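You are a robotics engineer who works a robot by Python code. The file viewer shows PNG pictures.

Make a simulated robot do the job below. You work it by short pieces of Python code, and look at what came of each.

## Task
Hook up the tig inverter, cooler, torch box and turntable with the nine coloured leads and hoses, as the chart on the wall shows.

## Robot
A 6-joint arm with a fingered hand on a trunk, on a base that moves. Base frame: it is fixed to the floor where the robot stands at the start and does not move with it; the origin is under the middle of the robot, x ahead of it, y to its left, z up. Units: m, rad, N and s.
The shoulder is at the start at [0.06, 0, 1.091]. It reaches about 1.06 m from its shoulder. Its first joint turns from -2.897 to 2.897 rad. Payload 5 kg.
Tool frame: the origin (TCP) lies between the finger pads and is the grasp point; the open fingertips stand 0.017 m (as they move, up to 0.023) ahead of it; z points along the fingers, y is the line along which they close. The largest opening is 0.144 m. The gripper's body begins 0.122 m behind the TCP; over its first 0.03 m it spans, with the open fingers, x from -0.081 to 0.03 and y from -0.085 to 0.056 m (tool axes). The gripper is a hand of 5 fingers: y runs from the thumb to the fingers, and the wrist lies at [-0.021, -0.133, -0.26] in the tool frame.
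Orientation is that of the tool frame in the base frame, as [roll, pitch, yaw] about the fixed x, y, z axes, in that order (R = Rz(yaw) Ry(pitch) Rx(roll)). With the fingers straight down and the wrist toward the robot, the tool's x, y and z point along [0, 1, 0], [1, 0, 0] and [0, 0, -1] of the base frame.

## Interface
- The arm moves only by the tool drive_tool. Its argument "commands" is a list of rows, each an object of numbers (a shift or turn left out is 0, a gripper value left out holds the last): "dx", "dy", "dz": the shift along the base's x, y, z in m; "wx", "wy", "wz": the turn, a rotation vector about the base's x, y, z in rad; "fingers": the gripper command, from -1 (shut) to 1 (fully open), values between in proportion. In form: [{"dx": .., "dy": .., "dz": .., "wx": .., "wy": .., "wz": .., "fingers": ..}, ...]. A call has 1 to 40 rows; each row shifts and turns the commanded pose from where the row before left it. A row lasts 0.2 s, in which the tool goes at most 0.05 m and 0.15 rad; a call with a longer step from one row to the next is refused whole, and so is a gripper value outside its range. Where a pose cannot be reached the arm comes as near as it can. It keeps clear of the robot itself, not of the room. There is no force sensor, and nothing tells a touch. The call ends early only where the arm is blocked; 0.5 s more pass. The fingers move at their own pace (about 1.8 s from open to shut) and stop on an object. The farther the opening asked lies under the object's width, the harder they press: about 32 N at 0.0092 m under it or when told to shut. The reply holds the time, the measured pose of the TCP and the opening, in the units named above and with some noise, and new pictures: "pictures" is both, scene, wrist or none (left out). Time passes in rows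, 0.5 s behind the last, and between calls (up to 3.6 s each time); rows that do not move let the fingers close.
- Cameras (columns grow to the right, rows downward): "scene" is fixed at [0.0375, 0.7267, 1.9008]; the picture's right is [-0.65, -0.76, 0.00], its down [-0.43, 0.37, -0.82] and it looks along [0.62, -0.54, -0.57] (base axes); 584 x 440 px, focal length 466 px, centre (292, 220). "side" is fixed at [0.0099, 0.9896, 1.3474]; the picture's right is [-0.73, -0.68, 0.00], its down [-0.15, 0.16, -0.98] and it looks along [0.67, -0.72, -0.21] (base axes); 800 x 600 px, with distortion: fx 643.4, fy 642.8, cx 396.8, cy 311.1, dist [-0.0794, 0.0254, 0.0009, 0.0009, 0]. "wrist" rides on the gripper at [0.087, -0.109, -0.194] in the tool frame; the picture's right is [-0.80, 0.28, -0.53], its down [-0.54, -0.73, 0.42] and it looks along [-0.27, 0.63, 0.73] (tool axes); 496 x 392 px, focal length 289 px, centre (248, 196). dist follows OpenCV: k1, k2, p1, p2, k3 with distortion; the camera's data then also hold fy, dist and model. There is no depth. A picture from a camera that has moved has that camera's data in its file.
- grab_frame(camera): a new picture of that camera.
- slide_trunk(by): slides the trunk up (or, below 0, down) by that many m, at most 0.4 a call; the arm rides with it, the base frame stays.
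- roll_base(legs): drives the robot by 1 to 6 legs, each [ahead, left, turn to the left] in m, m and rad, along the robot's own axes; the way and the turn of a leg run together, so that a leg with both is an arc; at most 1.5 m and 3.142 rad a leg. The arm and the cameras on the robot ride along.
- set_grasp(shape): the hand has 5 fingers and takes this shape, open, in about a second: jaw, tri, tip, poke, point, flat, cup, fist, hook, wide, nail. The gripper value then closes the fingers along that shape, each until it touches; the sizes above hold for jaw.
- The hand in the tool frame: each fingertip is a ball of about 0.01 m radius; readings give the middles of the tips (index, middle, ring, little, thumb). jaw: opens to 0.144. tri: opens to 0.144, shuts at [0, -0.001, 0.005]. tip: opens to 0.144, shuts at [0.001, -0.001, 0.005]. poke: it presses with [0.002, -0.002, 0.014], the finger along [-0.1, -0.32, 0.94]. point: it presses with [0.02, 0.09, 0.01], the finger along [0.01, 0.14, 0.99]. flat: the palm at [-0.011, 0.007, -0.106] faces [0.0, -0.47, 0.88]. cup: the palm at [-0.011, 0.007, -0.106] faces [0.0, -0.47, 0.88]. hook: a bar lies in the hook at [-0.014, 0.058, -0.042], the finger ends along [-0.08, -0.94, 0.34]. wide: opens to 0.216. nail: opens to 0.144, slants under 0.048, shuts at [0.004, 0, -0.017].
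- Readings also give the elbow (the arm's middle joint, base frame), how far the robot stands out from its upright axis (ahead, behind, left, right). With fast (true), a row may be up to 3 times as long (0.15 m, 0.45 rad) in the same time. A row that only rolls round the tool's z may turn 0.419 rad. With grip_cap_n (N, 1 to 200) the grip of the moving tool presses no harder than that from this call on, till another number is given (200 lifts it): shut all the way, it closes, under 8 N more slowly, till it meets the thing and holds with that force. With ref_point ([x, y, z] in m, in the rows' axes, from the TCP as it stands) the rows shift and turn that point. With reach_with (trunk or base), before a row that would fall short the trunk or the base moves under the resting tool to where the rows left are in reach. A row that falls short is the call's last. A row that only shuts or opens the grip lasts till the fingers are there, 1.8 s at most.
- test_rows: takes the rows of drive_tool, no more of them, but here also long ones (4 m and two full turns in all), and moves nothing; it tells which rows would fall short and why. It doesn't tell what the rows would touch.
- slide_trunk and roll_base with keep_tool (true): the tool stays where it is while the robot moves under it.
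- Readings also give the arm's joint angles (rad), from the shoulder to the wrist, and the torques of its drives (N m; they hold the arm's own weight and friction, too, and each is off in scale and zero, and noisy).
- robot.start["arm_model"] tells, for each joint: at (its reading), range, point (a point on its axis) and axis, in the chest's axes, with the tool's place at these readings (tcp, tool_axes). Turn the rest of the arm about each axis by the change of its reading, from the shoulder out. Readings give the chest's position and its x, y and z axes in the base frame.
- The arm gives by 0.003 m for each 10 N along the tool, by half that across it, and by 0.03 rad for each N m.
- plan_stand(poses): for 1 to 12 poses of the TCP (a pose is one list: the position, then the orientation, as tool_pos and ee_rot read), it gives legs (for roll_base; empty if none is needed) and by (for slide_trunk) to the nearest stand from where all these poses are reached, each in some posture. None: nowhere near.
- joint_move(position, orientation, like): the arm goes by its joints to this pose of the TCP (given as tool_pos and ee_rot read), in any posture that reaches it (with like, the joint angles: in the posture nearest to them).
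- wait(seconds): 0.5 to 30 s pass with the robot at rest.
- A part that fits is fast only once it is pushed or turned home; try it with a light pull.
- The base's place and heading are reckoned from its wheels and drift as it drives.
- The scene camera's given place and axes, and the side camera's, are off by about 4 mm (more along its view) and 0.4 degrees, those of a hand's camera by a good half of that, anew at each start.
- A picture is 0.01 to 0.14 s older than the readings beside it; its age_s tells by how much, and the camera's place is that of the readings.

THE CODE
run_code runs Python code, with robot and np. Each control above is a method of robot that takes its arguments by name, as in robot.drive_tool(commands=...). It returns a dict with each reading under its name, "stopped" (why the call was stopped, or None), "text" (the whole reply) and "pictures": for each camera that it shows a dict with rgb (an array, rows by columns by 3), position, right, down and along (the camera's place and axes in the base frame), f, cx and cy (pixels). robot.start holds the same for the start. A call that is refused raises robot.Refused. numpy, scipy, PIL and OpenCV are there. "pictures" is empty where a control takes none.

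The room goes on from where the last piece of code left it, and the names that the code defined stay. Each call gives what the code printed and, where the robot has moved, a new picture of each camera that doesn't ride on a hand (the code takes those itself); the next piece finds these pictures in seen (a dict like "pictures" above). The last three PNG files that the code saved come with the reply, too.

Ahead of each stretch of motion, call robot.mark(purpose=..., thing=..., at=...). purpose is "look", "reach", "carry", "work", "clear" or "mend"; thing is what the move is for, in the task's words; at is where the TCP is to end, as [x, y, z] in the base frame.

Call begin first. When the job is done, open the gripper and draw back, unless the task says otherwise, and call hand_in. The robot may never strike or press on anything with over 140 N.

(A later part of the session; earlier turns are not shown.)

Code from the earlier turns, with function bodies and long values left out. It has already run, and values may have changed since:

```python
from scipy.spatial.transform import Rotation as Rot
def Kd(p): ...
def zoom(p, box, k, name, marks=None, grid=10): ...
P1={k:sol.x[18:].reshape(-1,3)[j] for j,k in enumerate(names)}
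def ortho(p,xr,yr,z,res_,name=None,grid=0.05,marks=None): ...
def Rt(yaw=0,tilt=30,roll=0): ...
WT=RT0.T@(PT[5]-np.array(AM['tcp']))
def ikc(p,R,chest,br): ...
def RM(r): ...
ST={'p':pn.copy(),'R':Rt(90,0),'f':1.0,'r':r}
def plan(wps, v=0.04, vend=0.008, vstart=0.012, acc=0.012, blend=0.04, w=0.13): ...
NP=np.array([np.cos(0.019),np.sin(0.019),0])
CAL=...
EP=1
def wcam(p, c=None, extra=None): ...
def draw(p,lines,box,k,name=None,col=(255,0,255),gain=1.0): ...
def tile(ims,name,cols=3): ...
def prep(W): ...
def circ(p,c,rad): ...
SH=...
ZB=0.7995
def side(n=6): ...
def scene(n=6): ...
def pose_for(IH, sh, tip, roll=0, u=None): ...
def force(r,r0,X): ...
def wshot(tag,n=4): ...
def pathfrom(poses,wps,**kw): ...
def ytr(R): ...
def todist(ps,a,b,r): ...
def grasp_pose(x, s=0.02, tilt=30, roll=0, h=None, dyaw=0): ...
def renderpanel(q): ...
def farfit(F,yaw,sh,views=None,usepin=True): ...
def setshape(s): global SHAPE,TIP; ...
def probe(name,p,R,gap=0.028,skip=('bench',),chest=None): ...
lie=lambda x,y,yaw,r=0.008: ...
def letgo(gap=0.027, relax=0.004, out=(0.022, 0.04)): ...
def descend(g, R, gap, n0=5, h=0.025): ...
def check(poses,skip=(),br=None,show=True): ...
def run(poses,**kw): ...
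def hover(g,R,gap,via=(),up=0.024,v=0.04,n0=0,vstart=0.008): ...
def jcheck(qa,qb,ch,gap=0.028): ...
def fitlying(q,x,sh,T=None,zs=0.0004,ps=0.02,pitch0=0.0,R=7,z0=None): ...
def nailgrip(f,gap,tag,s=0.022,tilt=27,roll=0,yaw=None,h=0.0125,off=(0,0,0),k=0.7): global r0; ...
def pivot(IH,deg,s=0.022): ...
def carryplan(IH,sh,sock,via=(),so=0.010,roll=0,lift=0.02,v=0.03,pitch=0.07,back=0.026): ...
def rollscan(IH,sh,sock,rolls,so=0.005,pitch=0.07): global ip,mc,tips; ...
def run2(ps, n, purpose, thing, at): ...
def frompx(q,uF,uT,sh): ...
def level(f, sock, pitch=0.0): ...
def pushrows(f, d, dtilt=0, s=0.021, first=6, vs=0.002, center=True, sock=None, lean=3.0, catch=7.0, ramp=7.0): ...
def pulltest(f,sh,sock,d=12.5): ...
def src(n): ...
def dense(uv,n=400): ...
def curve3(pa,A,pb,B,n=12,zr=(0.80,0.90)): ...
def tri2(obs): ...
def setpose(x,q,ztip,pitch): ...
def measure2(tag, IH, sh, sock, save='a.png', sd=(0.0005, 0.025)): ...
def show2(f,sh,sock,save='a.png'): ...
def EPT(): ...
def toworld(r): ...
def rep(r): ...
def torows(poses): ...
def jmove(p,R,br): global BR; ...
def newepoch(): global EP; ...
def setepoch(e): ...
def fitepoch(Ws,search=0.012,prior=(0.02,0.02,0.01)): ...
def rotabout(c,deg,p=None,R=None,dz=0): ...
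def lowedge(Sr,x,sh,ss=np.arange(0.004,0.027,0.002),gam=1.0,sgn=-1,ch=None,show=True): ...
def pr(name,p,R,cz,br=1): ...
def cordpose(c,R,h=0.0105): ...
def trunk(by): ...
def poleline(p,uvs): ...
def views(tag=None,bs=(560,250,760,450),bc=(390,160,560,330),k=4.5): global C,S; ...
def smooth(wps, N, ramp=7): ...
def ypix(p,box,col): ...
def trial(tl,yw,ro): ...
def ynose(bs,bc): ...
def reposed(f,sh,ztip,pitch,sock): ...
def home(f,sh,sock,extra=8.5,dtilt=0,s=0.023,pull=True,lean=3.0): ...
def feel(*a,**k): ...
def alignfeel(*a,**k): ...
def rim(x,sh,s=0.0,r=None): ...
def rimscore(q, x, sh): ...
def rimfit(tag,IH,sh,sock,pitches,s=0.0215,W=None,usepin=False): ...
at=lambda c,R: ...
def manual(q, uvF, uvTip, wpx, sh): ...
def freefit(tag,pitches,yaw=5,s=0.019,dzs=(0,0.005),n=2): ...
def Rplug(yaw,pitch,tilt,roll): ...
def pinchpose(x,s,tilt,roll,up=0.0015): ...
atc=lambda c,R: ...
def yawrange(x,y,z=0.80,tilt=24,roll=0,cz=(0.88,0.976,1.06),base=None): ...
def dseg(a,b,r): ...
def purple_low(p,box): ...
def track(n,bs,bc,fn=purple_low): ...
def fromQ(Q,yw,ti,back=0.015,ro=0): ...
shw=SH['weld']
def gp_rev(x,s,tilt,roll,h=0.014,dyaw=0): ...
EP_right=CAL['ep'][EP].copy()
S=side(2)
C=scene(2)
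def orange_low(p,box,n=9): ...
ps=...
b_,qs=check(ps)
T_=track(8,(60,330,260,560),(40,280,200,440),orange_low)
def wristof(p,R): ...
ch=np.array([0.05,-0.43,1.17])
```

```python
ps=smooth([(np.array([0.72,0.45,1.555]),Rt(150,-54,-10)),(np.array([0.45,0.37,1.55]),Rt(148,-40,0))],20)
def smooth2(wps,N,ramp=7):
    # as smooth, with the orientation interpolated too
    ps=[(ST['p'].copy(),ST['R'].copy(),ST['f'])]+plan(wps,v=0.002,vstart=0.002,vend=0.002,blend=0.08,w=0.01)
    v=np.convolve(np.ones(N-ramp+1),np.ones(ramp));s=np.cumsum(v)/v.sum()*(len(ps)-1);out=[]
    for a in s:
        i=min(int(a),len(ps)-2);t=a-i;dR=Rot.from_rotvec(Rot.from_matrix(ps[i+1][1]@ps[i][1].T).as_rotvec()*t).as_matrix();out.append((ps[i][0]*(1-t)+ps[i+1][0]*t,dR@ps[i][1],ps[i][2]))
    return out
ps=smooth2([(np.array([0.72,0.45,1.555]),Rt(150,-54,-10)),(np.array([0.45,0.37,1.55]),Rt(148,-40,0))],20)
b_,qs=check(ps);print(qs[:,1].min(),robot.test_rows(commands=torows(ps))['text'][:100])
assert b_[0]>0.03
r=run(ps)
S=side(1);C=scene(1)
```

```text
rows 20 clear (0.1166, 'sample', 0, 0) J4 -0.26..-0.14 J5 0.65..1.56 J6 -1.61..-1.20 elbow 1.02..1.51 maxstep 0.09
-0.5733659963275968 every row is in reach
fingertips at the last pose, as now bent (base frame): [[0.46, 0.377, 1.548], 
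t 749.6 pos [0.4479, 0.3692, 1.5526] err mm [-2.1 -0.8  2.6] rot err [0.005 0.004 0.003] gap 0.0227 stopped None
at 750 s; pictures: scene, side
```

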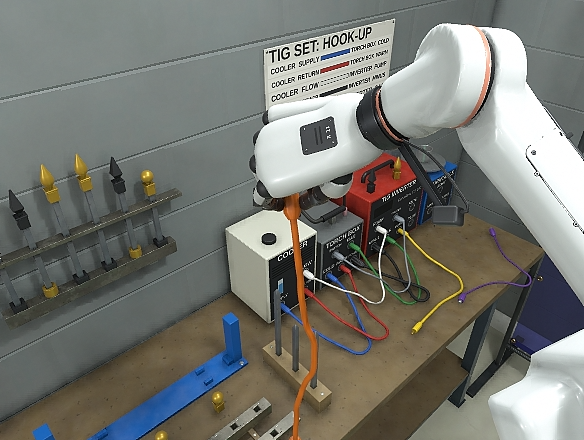

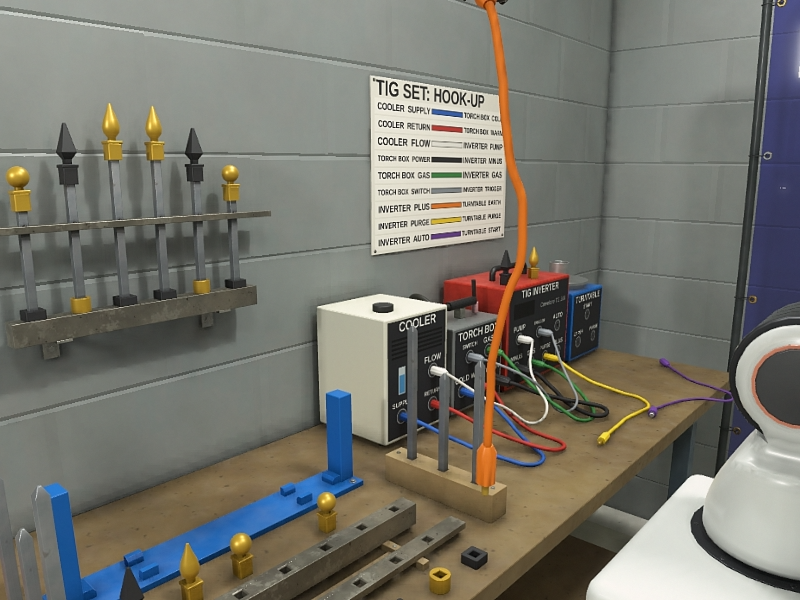

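```python
IHs=(np.array([0.0215,0,-0.0074]),np.array([0.9057,0,0.4234]));IHw=(np.array([0.0182,0,0.0155]),np.array([0.866,0,0.5]))
keys=[]
for sock,IH_,s_ in(('PLUS',IHw,shw),('EARTH',IHw,shw),('TPURGE',IHs,SH['hose']),('AUTO',IHs,SH['sig']),('START',IHs,SH['sig'])):
    for ro in(0,28):keys.append((sock+str(ro),)+pose_for(IH_,s_,P1[sock]+NP*s_['lp'],roll=ro))
keys+=[('y1',np.array([0.531,-0.212,0.795]),Rt(98,24,0)),('p2',np.array([0.513,-0.43,0.795]),Rt(107,24,0)),('p1',np.array([0.633,-0.832,0.795]),Rt(-52,24,0)),
('oA',np.array([0.70,-0.61,0.815]),Rt(-35,30,0)),('oB',np.array([0.70,-0.75,0.815]),Rt(-15,30,0)),('finB',np.array([0.8854,-0.3652,1.1112]),Rt(-1)),('finG',np.array([0.8854,-0.4986,1.1129]),Rt(-5)),('hB',np.array([0.6655,-0.152,0.84]),Rt(0)),('hG',np.array([0.76,-0.354,0.844]),Rt(-31))]
def okq(q):return q is not None and 0.35<q[3]<2.5 and abs(q[4])<2.8 and abs(q[6])<2.9 and q[5]>0.22 and q[1]>-0.4
for bx,by in((0.047,-0.42),(0.0,-0.42),(0.0,-0.5),(-0.02,-0.45),(0.02,-0.36)):
    for cz in(0.88,0.93,0.98):
        ch=np.array([bx+0.003,by,cz]);print((bx,by,cz),[k for k,p,R_ in keys if not okq(ikc(p,R_,ch,1))])
```

```text
(0.047, -0.42, 0.88) ['finB', 'finG']
(0.047, -0.42, 0.93) ['finB']
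(0.047, -0.42, 0.98) ['y1']
(0.0, -0.42, 0.88) ['TPURGE28', 'START28', 'finB', 'finG']
(0.0, -0.42, 0.93) ['finB', 'finG']
(0.0, -0.42, 0.98) ['finB', 'finG']
(0.0, -0.5, 0.88) ['finB', 'finG']
(0.0, -0.5, 0.93) ['y1', 'finB', 'finG']
(0.0, -0.5, 0.98) ['y1', 'finB', 'finG']
(-0.02, -0.45, 0.88) ['TPURGE28', 'START28', 'finB', 'finG']
(-0.02, -0.45, 0.93) ['finB', 'finG']
(-0.02, -0.45, 0.98) ['finB', 'finG']
(0.02, -0.36, 0.88) ['TPURGE28', 'START28', 'finB', 'finG']
(0.02, -0.36, 0.93) ['TPURGE28', 'START28', 'finB', 'finG']
(0.02, -0.36, 0.98) ['TPURGE28']
at 750 s; pictures: none, as the robot has not moved
```

```python
r=robot.roll_base(legs=[[-0.005,-0.765,-0.017]]);newepoch();rep(r);print(r['text'])
ST['p']=np.array(r['tool_pos']);ST['R']=RM(r)
T_=track(8,(560,200,800,460),(400,180,584,380),orange_low);print(T_.round(3));print(T_.mean(0))
```

```text
t 754.4 pos [0.4469, -0.4101, 1.5525] err mm [  -3.1 -780.1    2.5] rot err [ 0.003  0.003 -0.022] gap 0.0227 stopped None
time: 754.4
tool_pos: [0.446, -0.4175, 1.5525]
ee_rot: [3.14, 0.694, 2.559]
finger_gap: 0.0227
shape: tip
fingertips: [[0.0005, 0.0175, 0.0037], [-0.0126, -0.0031, -0.084], [-0.0344, -0.006, -0.0915], [-0.0521, -0.0075, -0.1005], [0.0012, -0.019, 0.0029]]
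joint angles: [-0.028, -0.569, 0.0, 1.504, -0.25, 1.571, -1.627]
joint torques: [0.3, -4.07, 0.09, -14.53, 1.14, -1.95, 0.06]
elbow: [-0.0593, -0.4489, 1.4914]
trunk travel left (down, up): [-0.581, 0.009]
robot x, y, heading: [0.0402, -0.4518, -0.01]
stands out: [0.441, 0.319, 0.319, 0.319]
chest position: [0.0395, -0.4496, 1.1707]
chest axes: [[1.0, -0.0062, 0.0002], [0.0062, 1.0, 0.0007], [-0.0002, -0.0007, 1.0]]
[[  0.612  -0.535   0.726 562.919 444.887 501.475 276.056]
 [  0.617  -0.531   0.714 562.919 444.887 495.889 280.639]
 [  0.614  -0.536   0.722 562.919 444.887 500.272 276.88 ]
 [  0.608  -0.536   0.733 562.919 444.887 504.705 273.09 ]
 [  0.613  -0.534   0.723 562.919 444.887 500.22  277.11 ]
 [  0.617  -0.534   0.714 563.    444.844 496.525 279.905]
 [  0.613  -0.537   0.724 562.919 444.887 501.062 276.1  ]
 [  0.61   -0.535   0.729 562.919 444.887 502.905 274.838]]
[  0.613   -0.5345   0.7231 562.9294 444.8817 500.3818 276.8271]
at 757 s; pictures: scene, side
```

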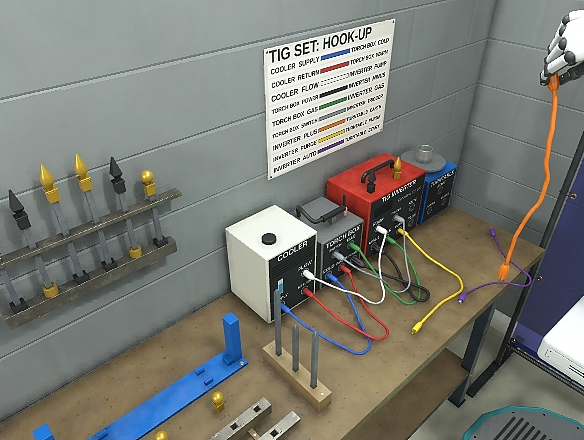

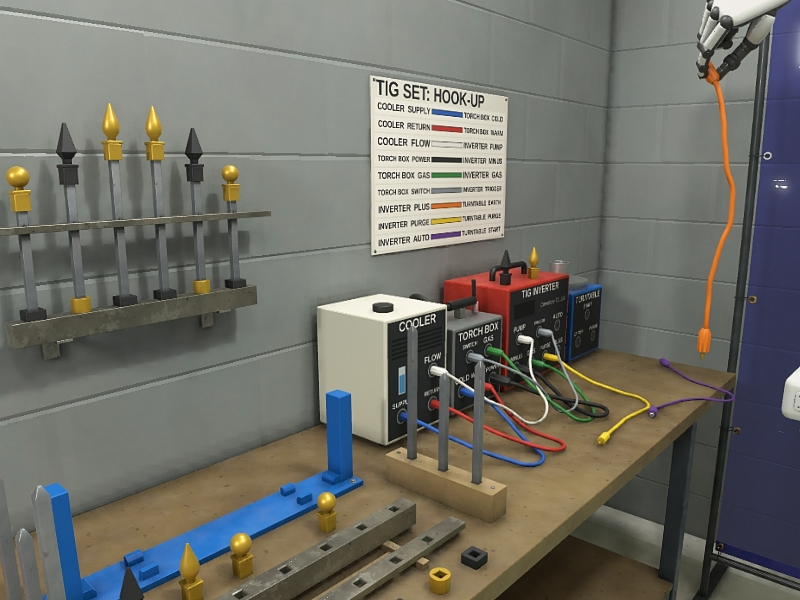

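```python
CAL['ep'][EP]=CAL['ep'][EP].copy();setepoch(EP_right)
W=wshot('back0');prep(W);q=wcam(W)
draw(q,[circ(q,P1[k],0.012) for k in P1],(0,0,496,392),2,'a.png')
T_=track(4,(660,200,800,400),(460,180,584,330),orange_low);print(T_.round(3));print(T_.mean(0),ST['p'])
```

```text
[[  0.409  -0.412   0.983 703.776 347.255 502.905 274.838]
 [  0.408  -0.411   0.983 703.776 347.255 502.86  274.887]
 [  0.408  -0.411   0.983 703.776 347.255 502.86  274.887]
 [  0.409  -0.412   0.983 703.776 347.255 502.905 274.838]]
[  0.4085  -0.4116   0.9833 703.7755 347.2551 502.8827 274.8623] [ 0.4454 -0.4211  1.5525]
at 757 s; pictures: a.png
```

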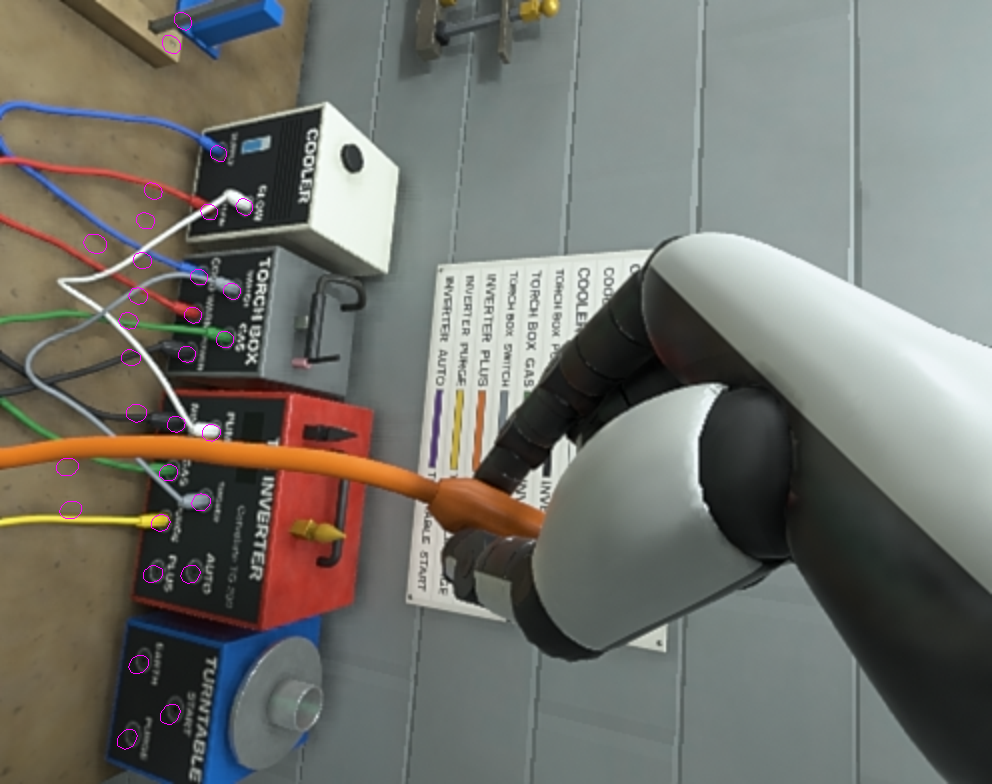

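```python
ps=smooth2([(np.array([0.795,-0.762,1.44]),Rt(138,-48,-6))],20)
b_,qs=check(ps);assert b_[0]>0.05
r=run(ps)
T_=track(6,(580,250,700,385),(420,170,520,260),orange_low);print(T_.round(3));print(T_.mean(0),ST['p'])
W=wshot('back1');prep(W);q=wcam(W)
draw(q,[circ(q,P1[k],0.012) for k in ('PLUS','EARTH','TPURGE','AUTO','START')],(0,0,496,392),2,'a.png')
```

```text
rows 20 clear (0.1575, 'screen', 62, 19) J4 -0.23..0.44 J5 1.13..1.57 J6 -2.15..-1.64 elbow 1.01..1.53 maxstep 0.08
t 762.0 pos [0.7951, -0.7591, 1.4409] err mm [0.1 2.9 0.9] rot err [-0. -0. -0.] gap 0.0227 stopped None
[[  0.78   -0.749   0.87  605.879 339.227 451.938 211.854]
 [  0.775  -0.751   0.868 608.636 340.11  452.37  212.241]
 [  0.777  -0.752   0.867 608.112 340.321 452.    212.204]
 [  0.777  -0.749   0.868 607.722 340.167 451.714 212.25 ]
 [  0.777  -0.749   0.868 607.781 340.156 451.714 212.25 ]
 [  0.777  -0.749   0.868 607.722 340.167 451.714 212.25 ]]
[  0.7772  -0.75     0.8682 607.642  340.0247 451.9085 212.1748] [ 0.795 -0.762  1.44 ]
at 763 s; pictures: scene, side, a.png
```

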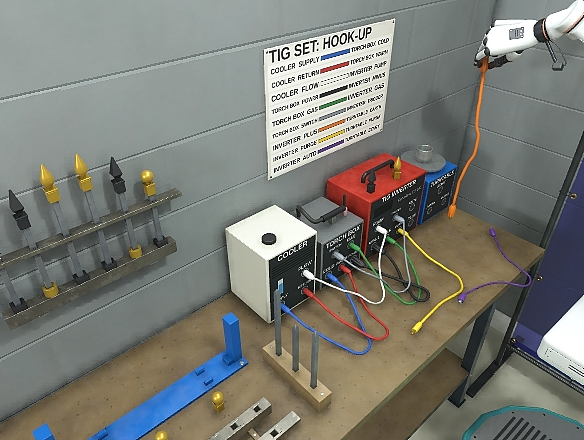

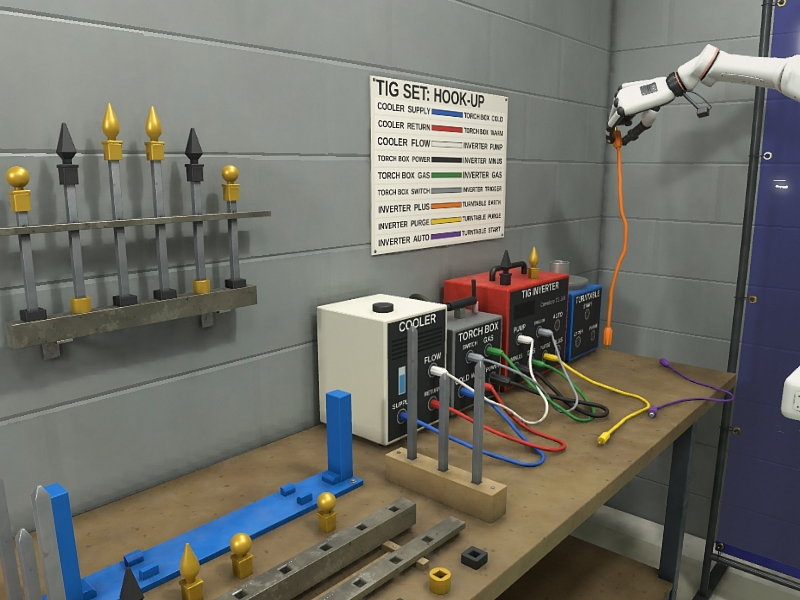

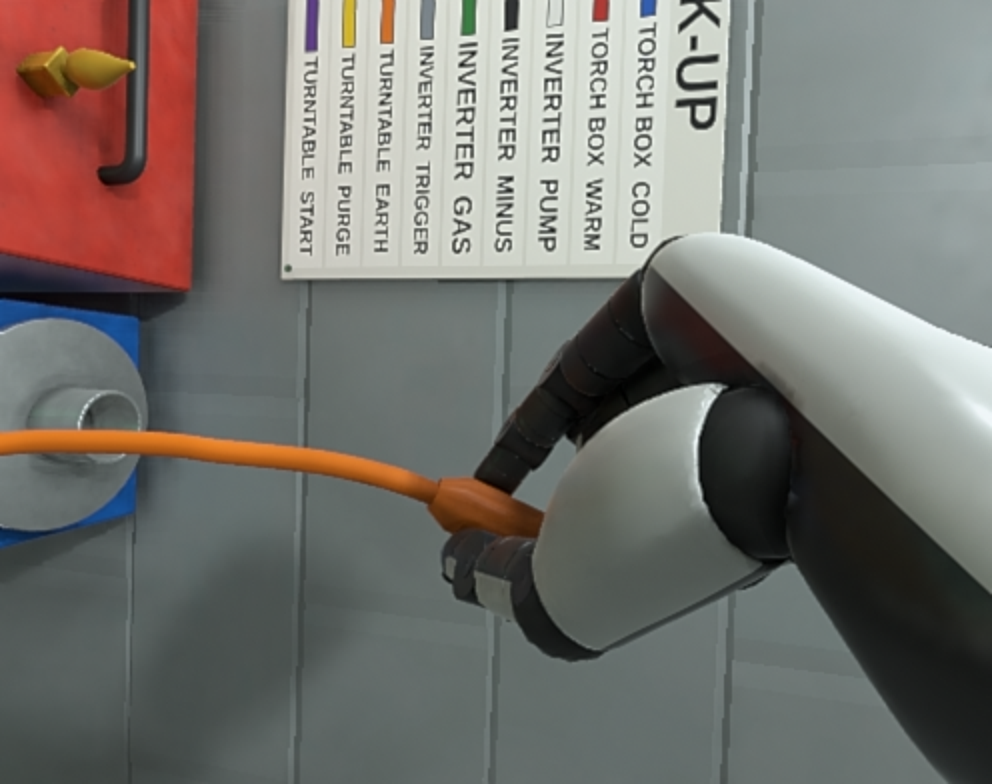

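```python
ps=plan([(np.array([0.795,-0.752,1.396]),Rt(138,-48,-6),None,0.015),(np.array([0.71,-0.75,1.352]),Rt(138,-47,-5),None,0.022),(np.array([0.645,-0.745,1.287]),Rt(138,-45,-3)),(np.array([0.595,-0.728,1.20]),Rt(138,-42,0))],v=0.028,vstart=0.006,vend=0.007,acc=0.006)
b_,qs=check(ps);assert b_[0]>0.05
r=run(ps)
S=side(4);C=scene(4);ortho(C,(0.38,0.87),(-0.92,-0.35),ZB+0.012,0.0007,'a.png');zoom(S,(560,200,800,480),4,'b.png',grid=20)
```

```text
rows 17 clear (0.1593, 'screen', 62, 0) J4 0.46..0.81 J5 0.91..1.10 J6 -2.72..-2.16 elbow 1.04..2.07 maxstep 0.08
t 767.6 pos [0.5962, -0.7269, 1.201] err mm [1.2 1.1 1. ] rot err [0.003 0.007 0.001] gap 0.0227 stopped None
at 768 s; pictures: scene, side, a.png, b.png
```

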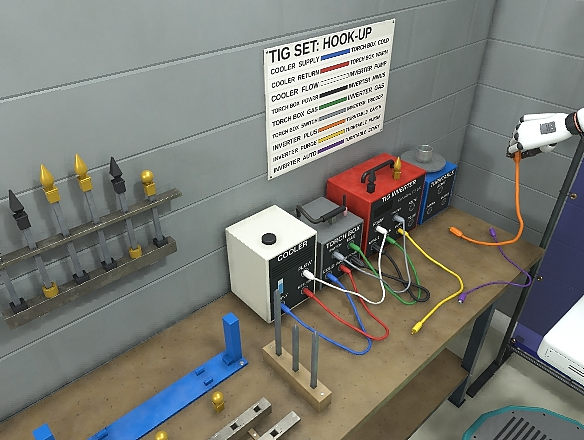

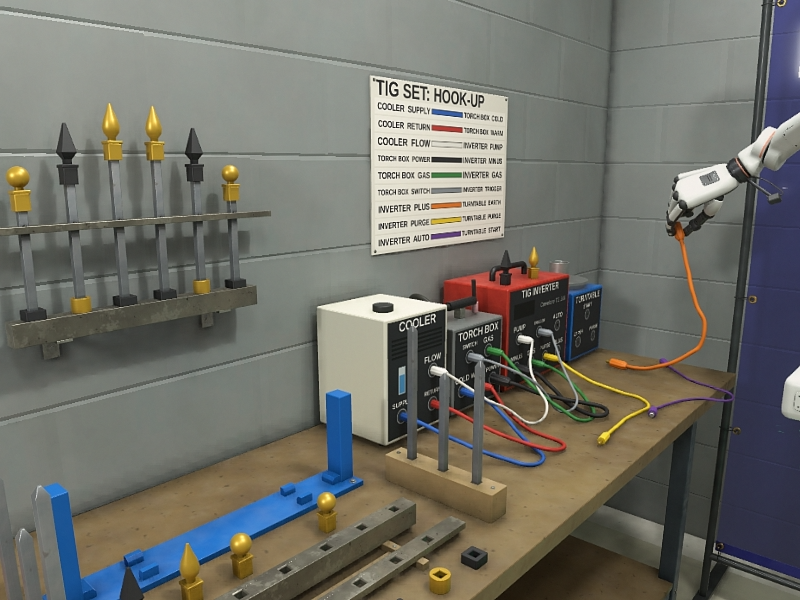

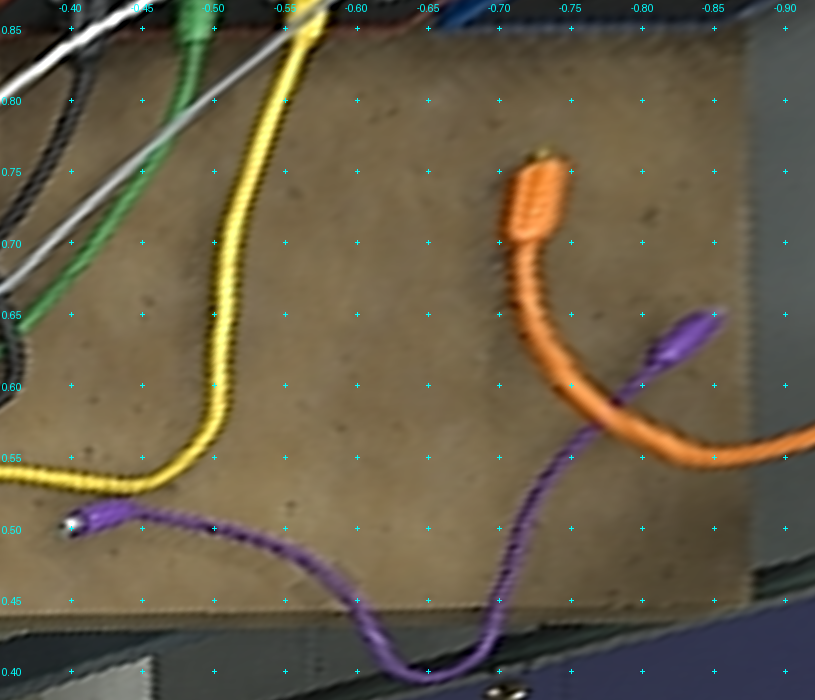

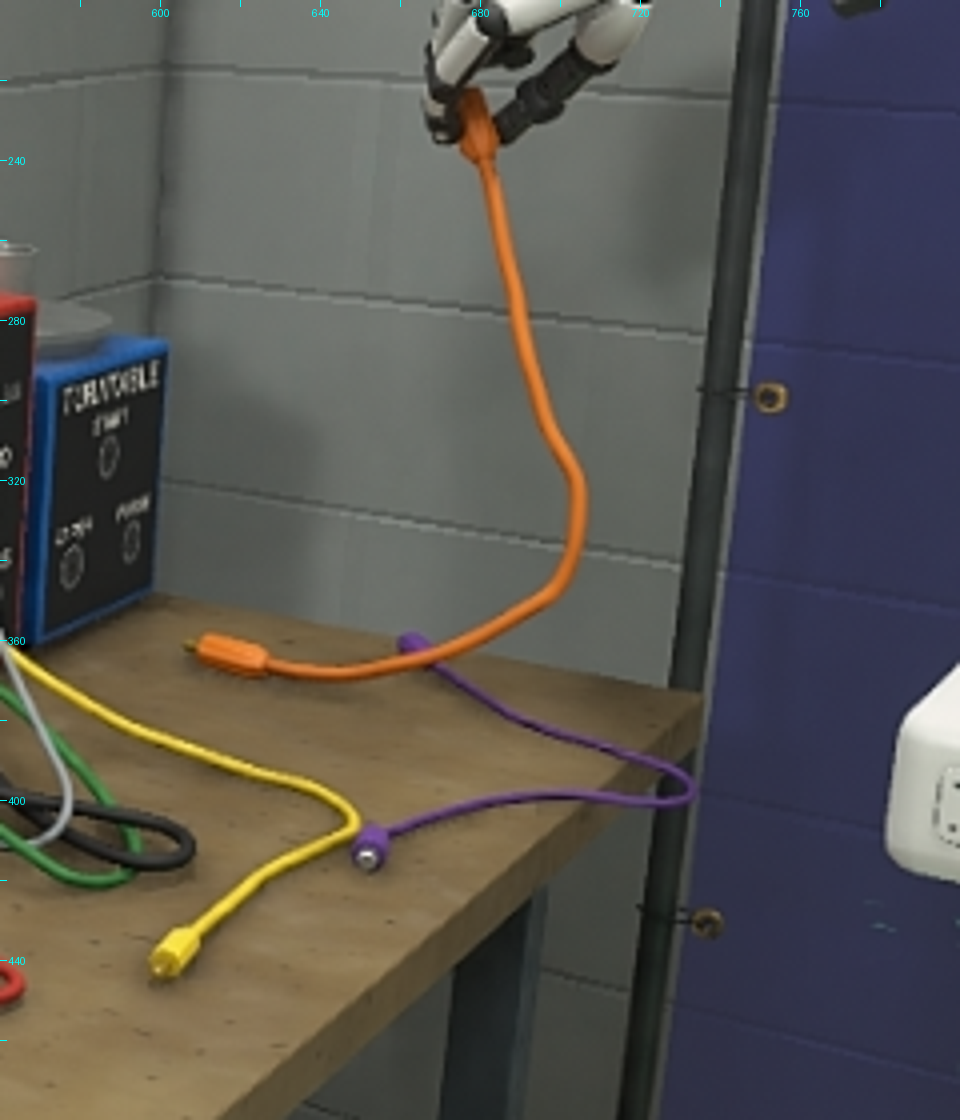

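```python
pe=np.array([0.712,-0.605,0.8195])
ps=plan([(np.array([0.585,-0.68,1.10]),Rt(138,-35,0)),(np.array([0.605,-0.63,1.0]),Rt(142,-25,0)),(np.array([0.66,-0.605,0.90]),Rt(148,-12,0)),(pe+[-0.008,0.002,0.025],Rt(152,-1,0)),(pe,Rt(152,2,0),None,0.008)],v=0.028,vstart=0.006,vend=0.003,acc=0.006)
b_,qs=check(ps,skip=('bench',));assert b_[0]>0.02
print(todist(ps,np.array((0.70,-0.512,0.806)),np.array((0.80,-0.508,0.859)),0.004),todist(ps,P1['TRIGGER'],P1['TRIGGER']-NP*0.045,0.01))
r0=ST['r'];r=run(ps);print(force(r,r0,pe)[0])
S=side(4);C=scene(4);ortho(C,(0.38,0.87),(-0.92,-0.35),ZB+0.012,0.0007,'a.png');zoom(S,(560,280,800,480),4,'b.png',grid=20)
W=wshot('back2');prep(W);q=wcam(W)
draw(q,[circ(q,P1[k],0.012) for k in ('PLUS','EARTH','TPURGE','AUTO','START','IPURGE')],(0,0,496,392),2,'c.png')
```

```text
rows 21 clear (0.0377, 'inv', 53, 20) J4 0.48..0.99 J5 0.77..1.17 J6 -2.77..-2.36 elbow 1.34..2.22 maxstep 0.13
0.0463 0.0889
t 772.3 pos [0.7167, -0.605, 0.8324] err mm [ 4.7  0.  12.9] rot err [ 0.006 -0.011 -0.003] gap 0.0217 stopped None
[5.3 3.1 9.9]
at 772 s; pictures: scene, side, a.png, b.png, c.png
```

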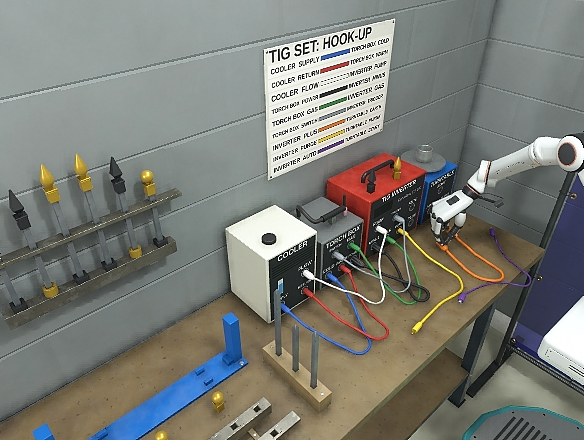

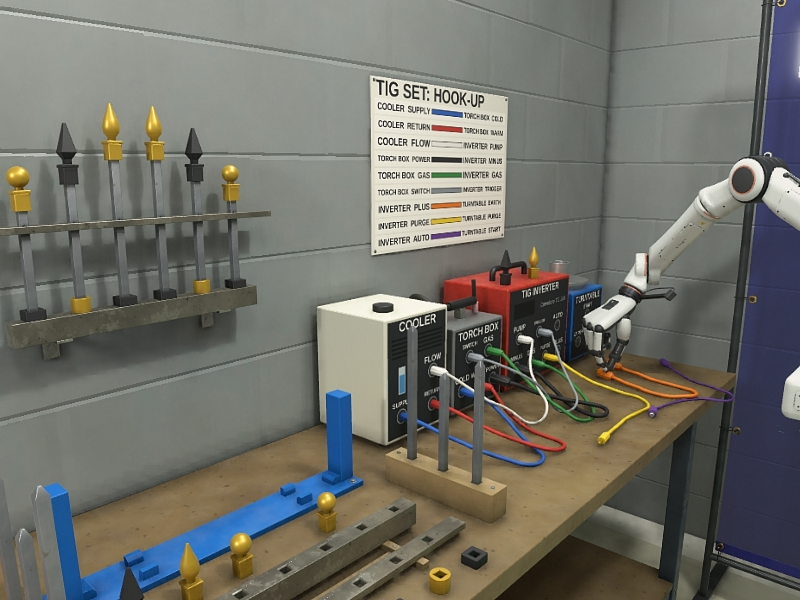

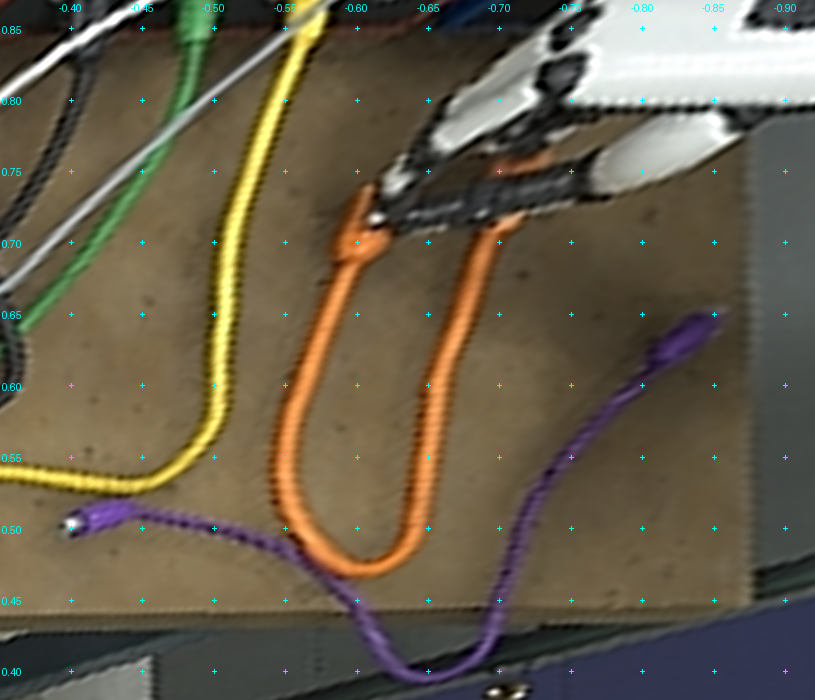

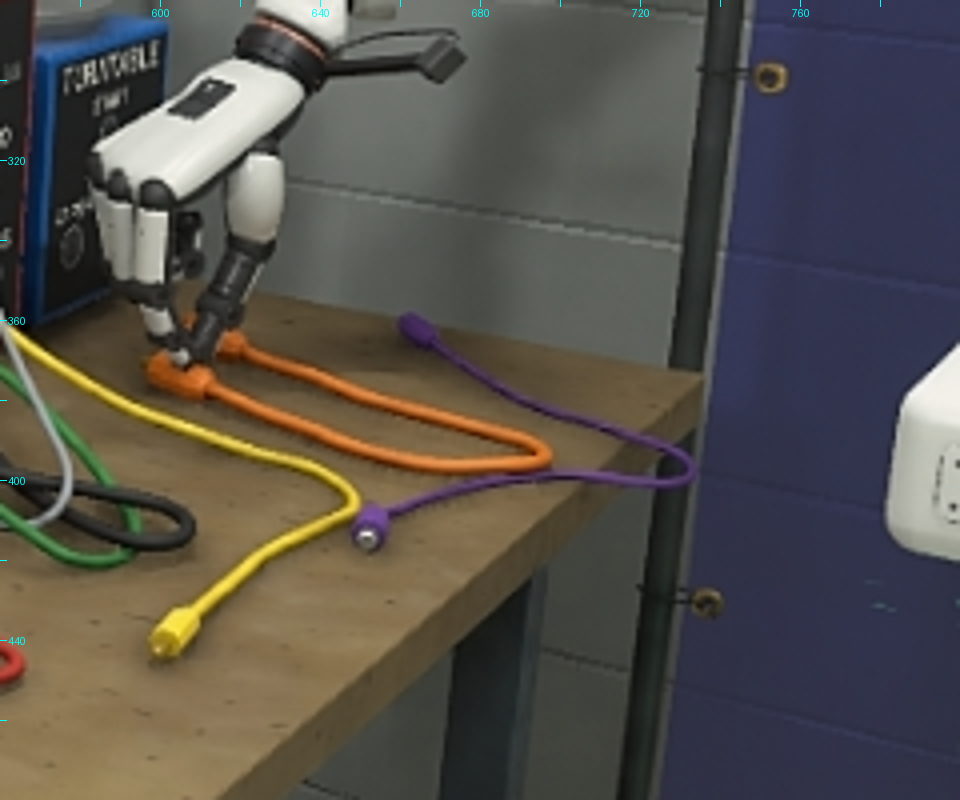

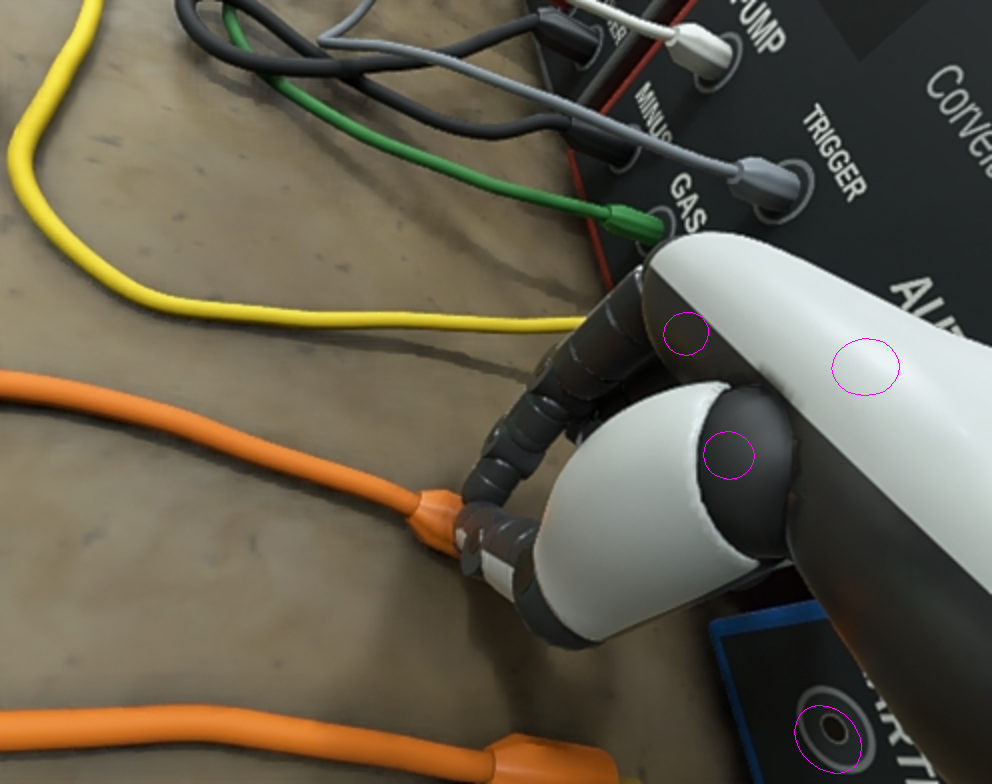

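```python
xa=np.r_[0.740,-0.617,ZB+0.012,np.radians(-21),0]
g,R=grasp_pose(xa,s=0.021,tilt=30,roll=0,h=0.013);gap=0.036
pa=np.array(ST['r']['tool_pos']);R0_=ST['R'].copy()
ps=[(pa+[-0.002,0,0.0],R0_,-1.0)]
DZ=0.225
ps=pathfrom(ps,[(pa+[-0.004,0,0.035],R0_,0.01,0.015),(np.array([0.695,-0.61,0.96]),Rt(125,0,0),gap),(np.array([0.69,-0.61,1.05]),Rt(55,2,0),gap),(g+[-0.002,0.001,0.038+DZ],R,gap)],v=0.04,vstart=0.008,vend=0.012,w=0.148)
b_,qs=check(ps[2:]);print(len(ps))
print(qs[:,[3,4,5,6]].round(2)[::2]);print(robot.test_rows(commands=torows(ps))['text'][:100])
```

```text
rows 24 clear (0.0367, 'inv', 53, 0) J4 -1.31..0.74 J5 0.32..1.25 J6 -2.33..2.34 elbow 1.34..1.98 maxstep 0.54
26
[[ 1.34  0.44  1.22 -2.33]
 [ 1.47  0.51  1.13 -2.23]
 [ 1.68  0.64  0.91 -1.99]
 [ 1.81  0.73  0.69 -1.69]
 [ 1.9   0.69  0.47 -1.26]
 [ 1.95  0.24  0.32 -0.46]
 [ 1.96 -0.5   0.4   0.51]
 [ 1.97 -0.9   0.51  1.13]
 [ 1.98 -1.16  0.65  1.61]
 [ 1.96 -1.27  0.84  1.92]
 [ 1.9  -1.31  1.03  2.15]
 [ 1.81 -1.3   1.2   2.3 ]]
every row is in reach
fingertips at the last pose, as now bent (base frame): [[0.718, -0.61, 1.08],
at 772 s; pictures: scene, side
```

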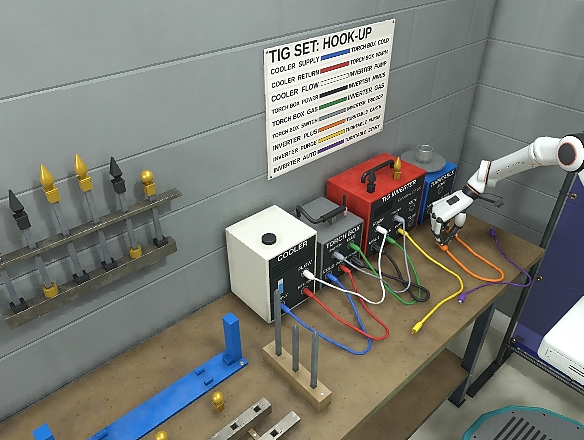

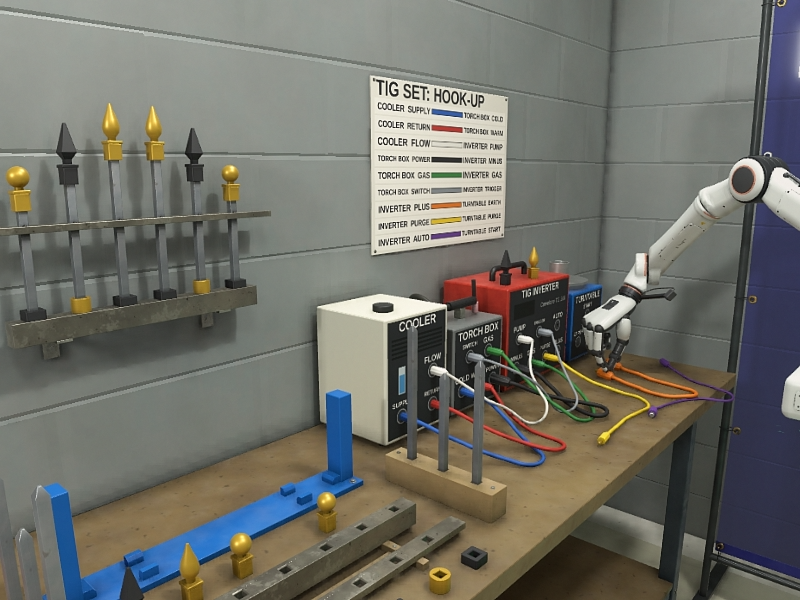

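```python
ps=[(pa+[-0.002,0,0.0],R0_,-1.0)]
ps=pathfrom(ps,[(pa+[-0.004,0,0.035],R0_,0.01,0.015),(np.array([0.69,-0.61,0.96]),Rt(125,0,8),gap),(np.array([0.685,-0.61,1.06]),Rt(60,0,16),gap),(g+[-0.002,0.001,0.038+DZ],R,gap)],v=0.04,vstart=0.008,vend=0.012,w=0.148)
b_,qs=check(ps[2:]);assert b_[0]>0.025
robot.mark(purpose='clear',thing='orange lead laid before the inverter',at=[round(float(v),3) for v in ps[4][0]])
r=run2(ps,5,'reach','orange plug for INVERTER PLUS',g)
W=wshot('back3');prep(W);q=wcam(W)
draw(q,[circ(q,P1[k],0.012) for k in ('PLUS','EARTH','TPURGE','AUTO','START','IPURGE')],(0,0,496,392),2,'c.png')
S=side(8);C=scene(8);ortho(C,(0.38,0.87),(-0.92,-0.35),ZB+0.012,0.0007,'a.png')
fa=farfit((0.74,-0.617),-21,shw);fb=farfit((0.757,-0.715),-15,shw);tile(fa['ims']+fb['ims'],'b.png',4)
```

```text
rows 25 clear (0.0368, 'inv', 53, 0) J4 -1.30..0.47 J5 0.73..1.25 J6 -2.33..2.34 elbow 1.34..1.89 maxstep 0.27
t 773.9 pos [0.7078, -0.6047, 0.8932] err mm [1.2 1.6 1. ] rot err [0.002 0.002 0.   ] gap 0.0158 stopped None
t 779.2 pos [0.7165, -0.6066, 1.081] err mm [0.8 0.8 2. ] rot err [-0.    -0.001  0.005] gap 0.0355 stopped None
[ 0.7391 -0.6168  0.8117 -0.3672 -0.0002] yaw -21.0 [0.34, 0.18]
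[ 0.7524 -0.7078  0.8113 -0.3574  0.0032] yaw -20.5 [0.17, 0.14]
at 779 s; pictures: scene, side, c.png, a.png, b.png
```

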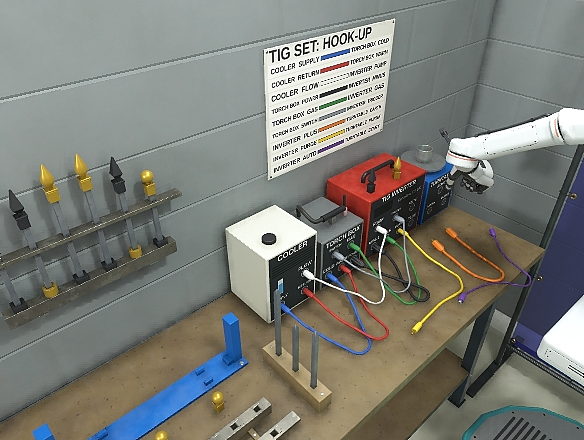

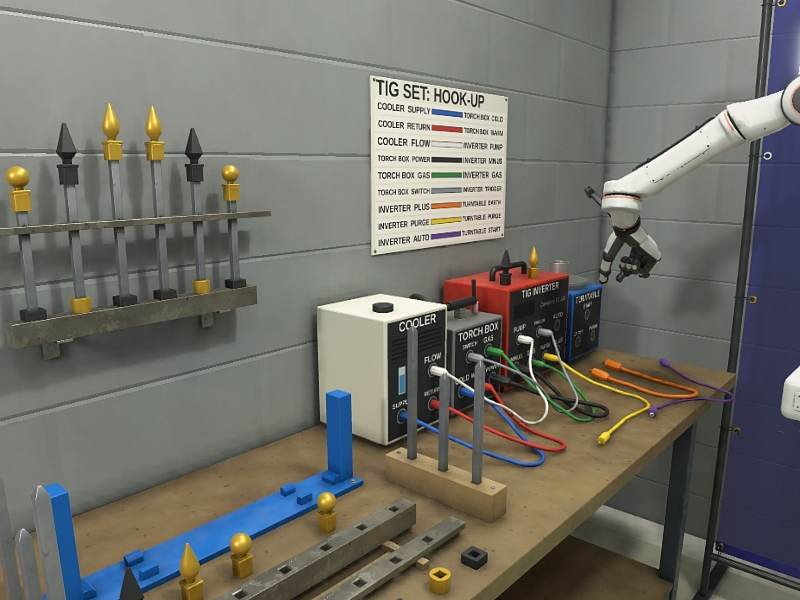

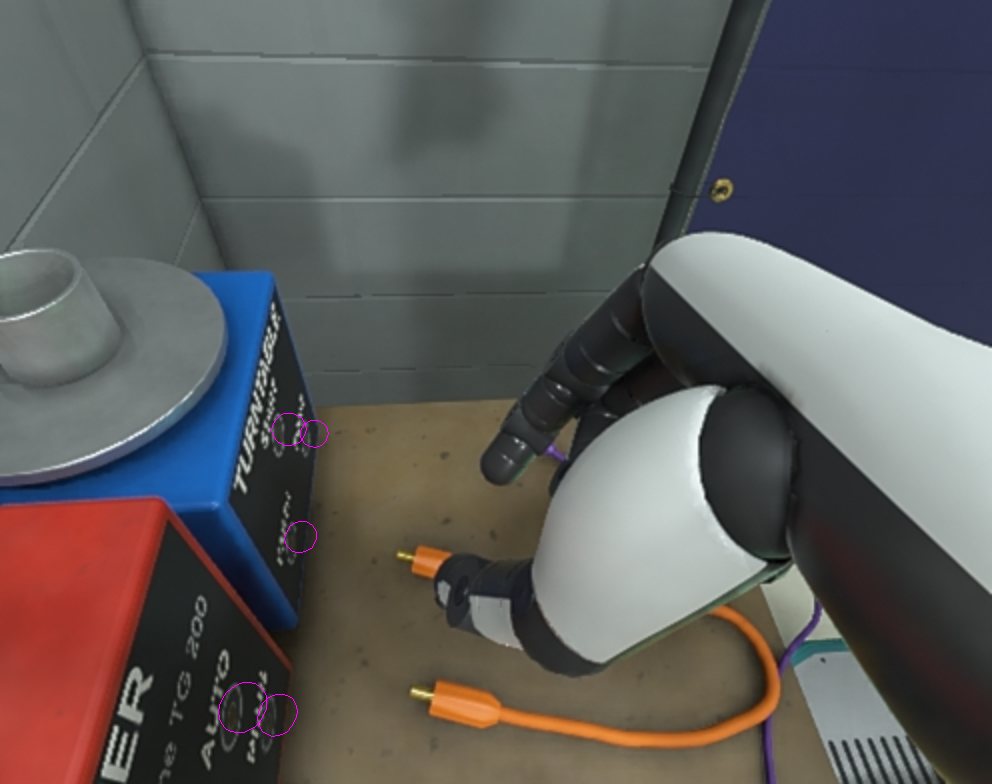

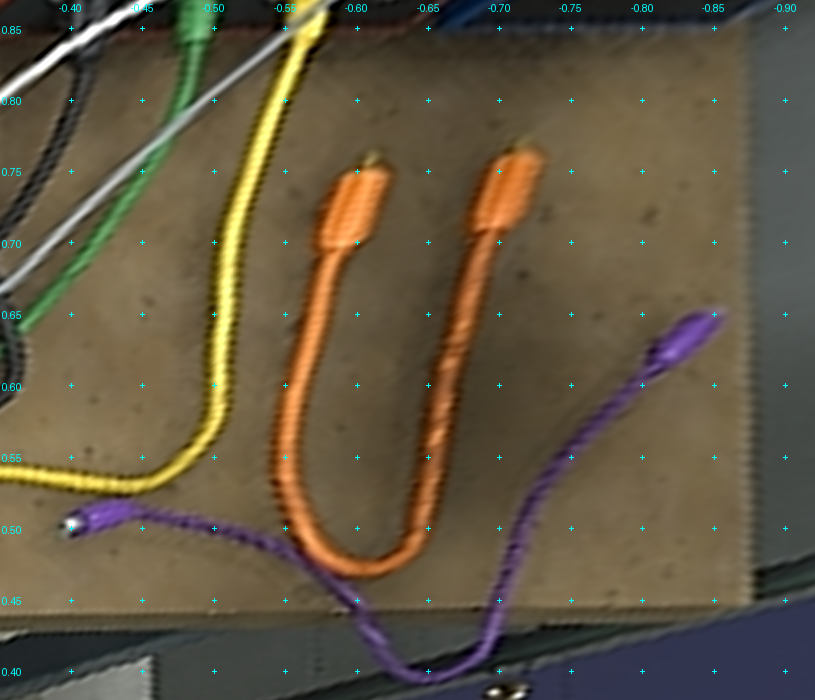

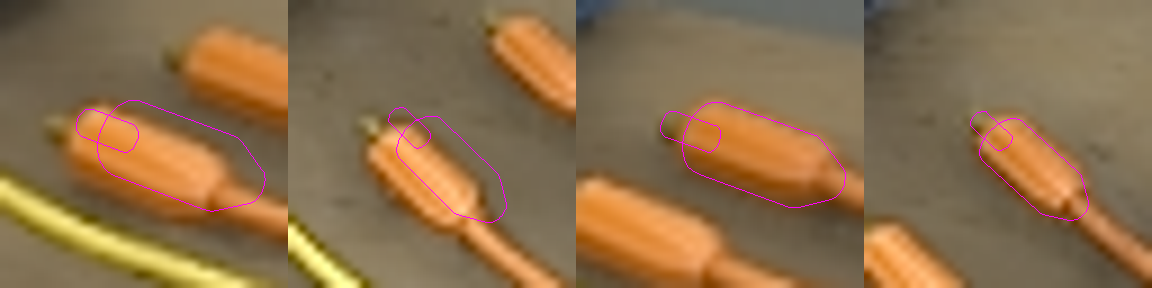

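```python
r=trunk(-DZ)
W=wshot('back4');prep(W);fitepoch([W],search=0.02);q=wcam(W)
draw(q,[circ(q,P1[k],0.012) for k in ('PLUS','EARTH','TPURGE','AUTO','START','IPURGE')],(0,0,496,392),2,'c.png')
print(ST['p'],ST['r']['tool_pos'],ytr(ST['R']))
```

```text
t 782.5 pos [0.7152, -0.607, 0.8552] err mm [-0.5  0.4  1.2] rot err [0.001 0.    0.002] gap 0.0355 stopped None
chest [0.039, -0.4525, 0.9474] [-0.047, 0.361, 0.0, 1.794, -1.299, 1.244, 2.339]
{'PLUS': ([7.8, 11.6], np.float64(14.0), 48), 'EARTH': ([16.5, 13.6], np.float64(13.8), 48), 'START': ([20.7, 9.7], np.float64(13.6), 48)}
epoch [-0.0013  0.0007 -0.0089] ex [-0.   0.  -0.7  0.4 -0.1 -0.1] rms 0.67
[ 0.7094 -0.6097  0.854 ] [0.709, -0.6092, 0.8552] [-21.6  30.   -0. ]
at 783 s; pictures: scene, side, c.png
```

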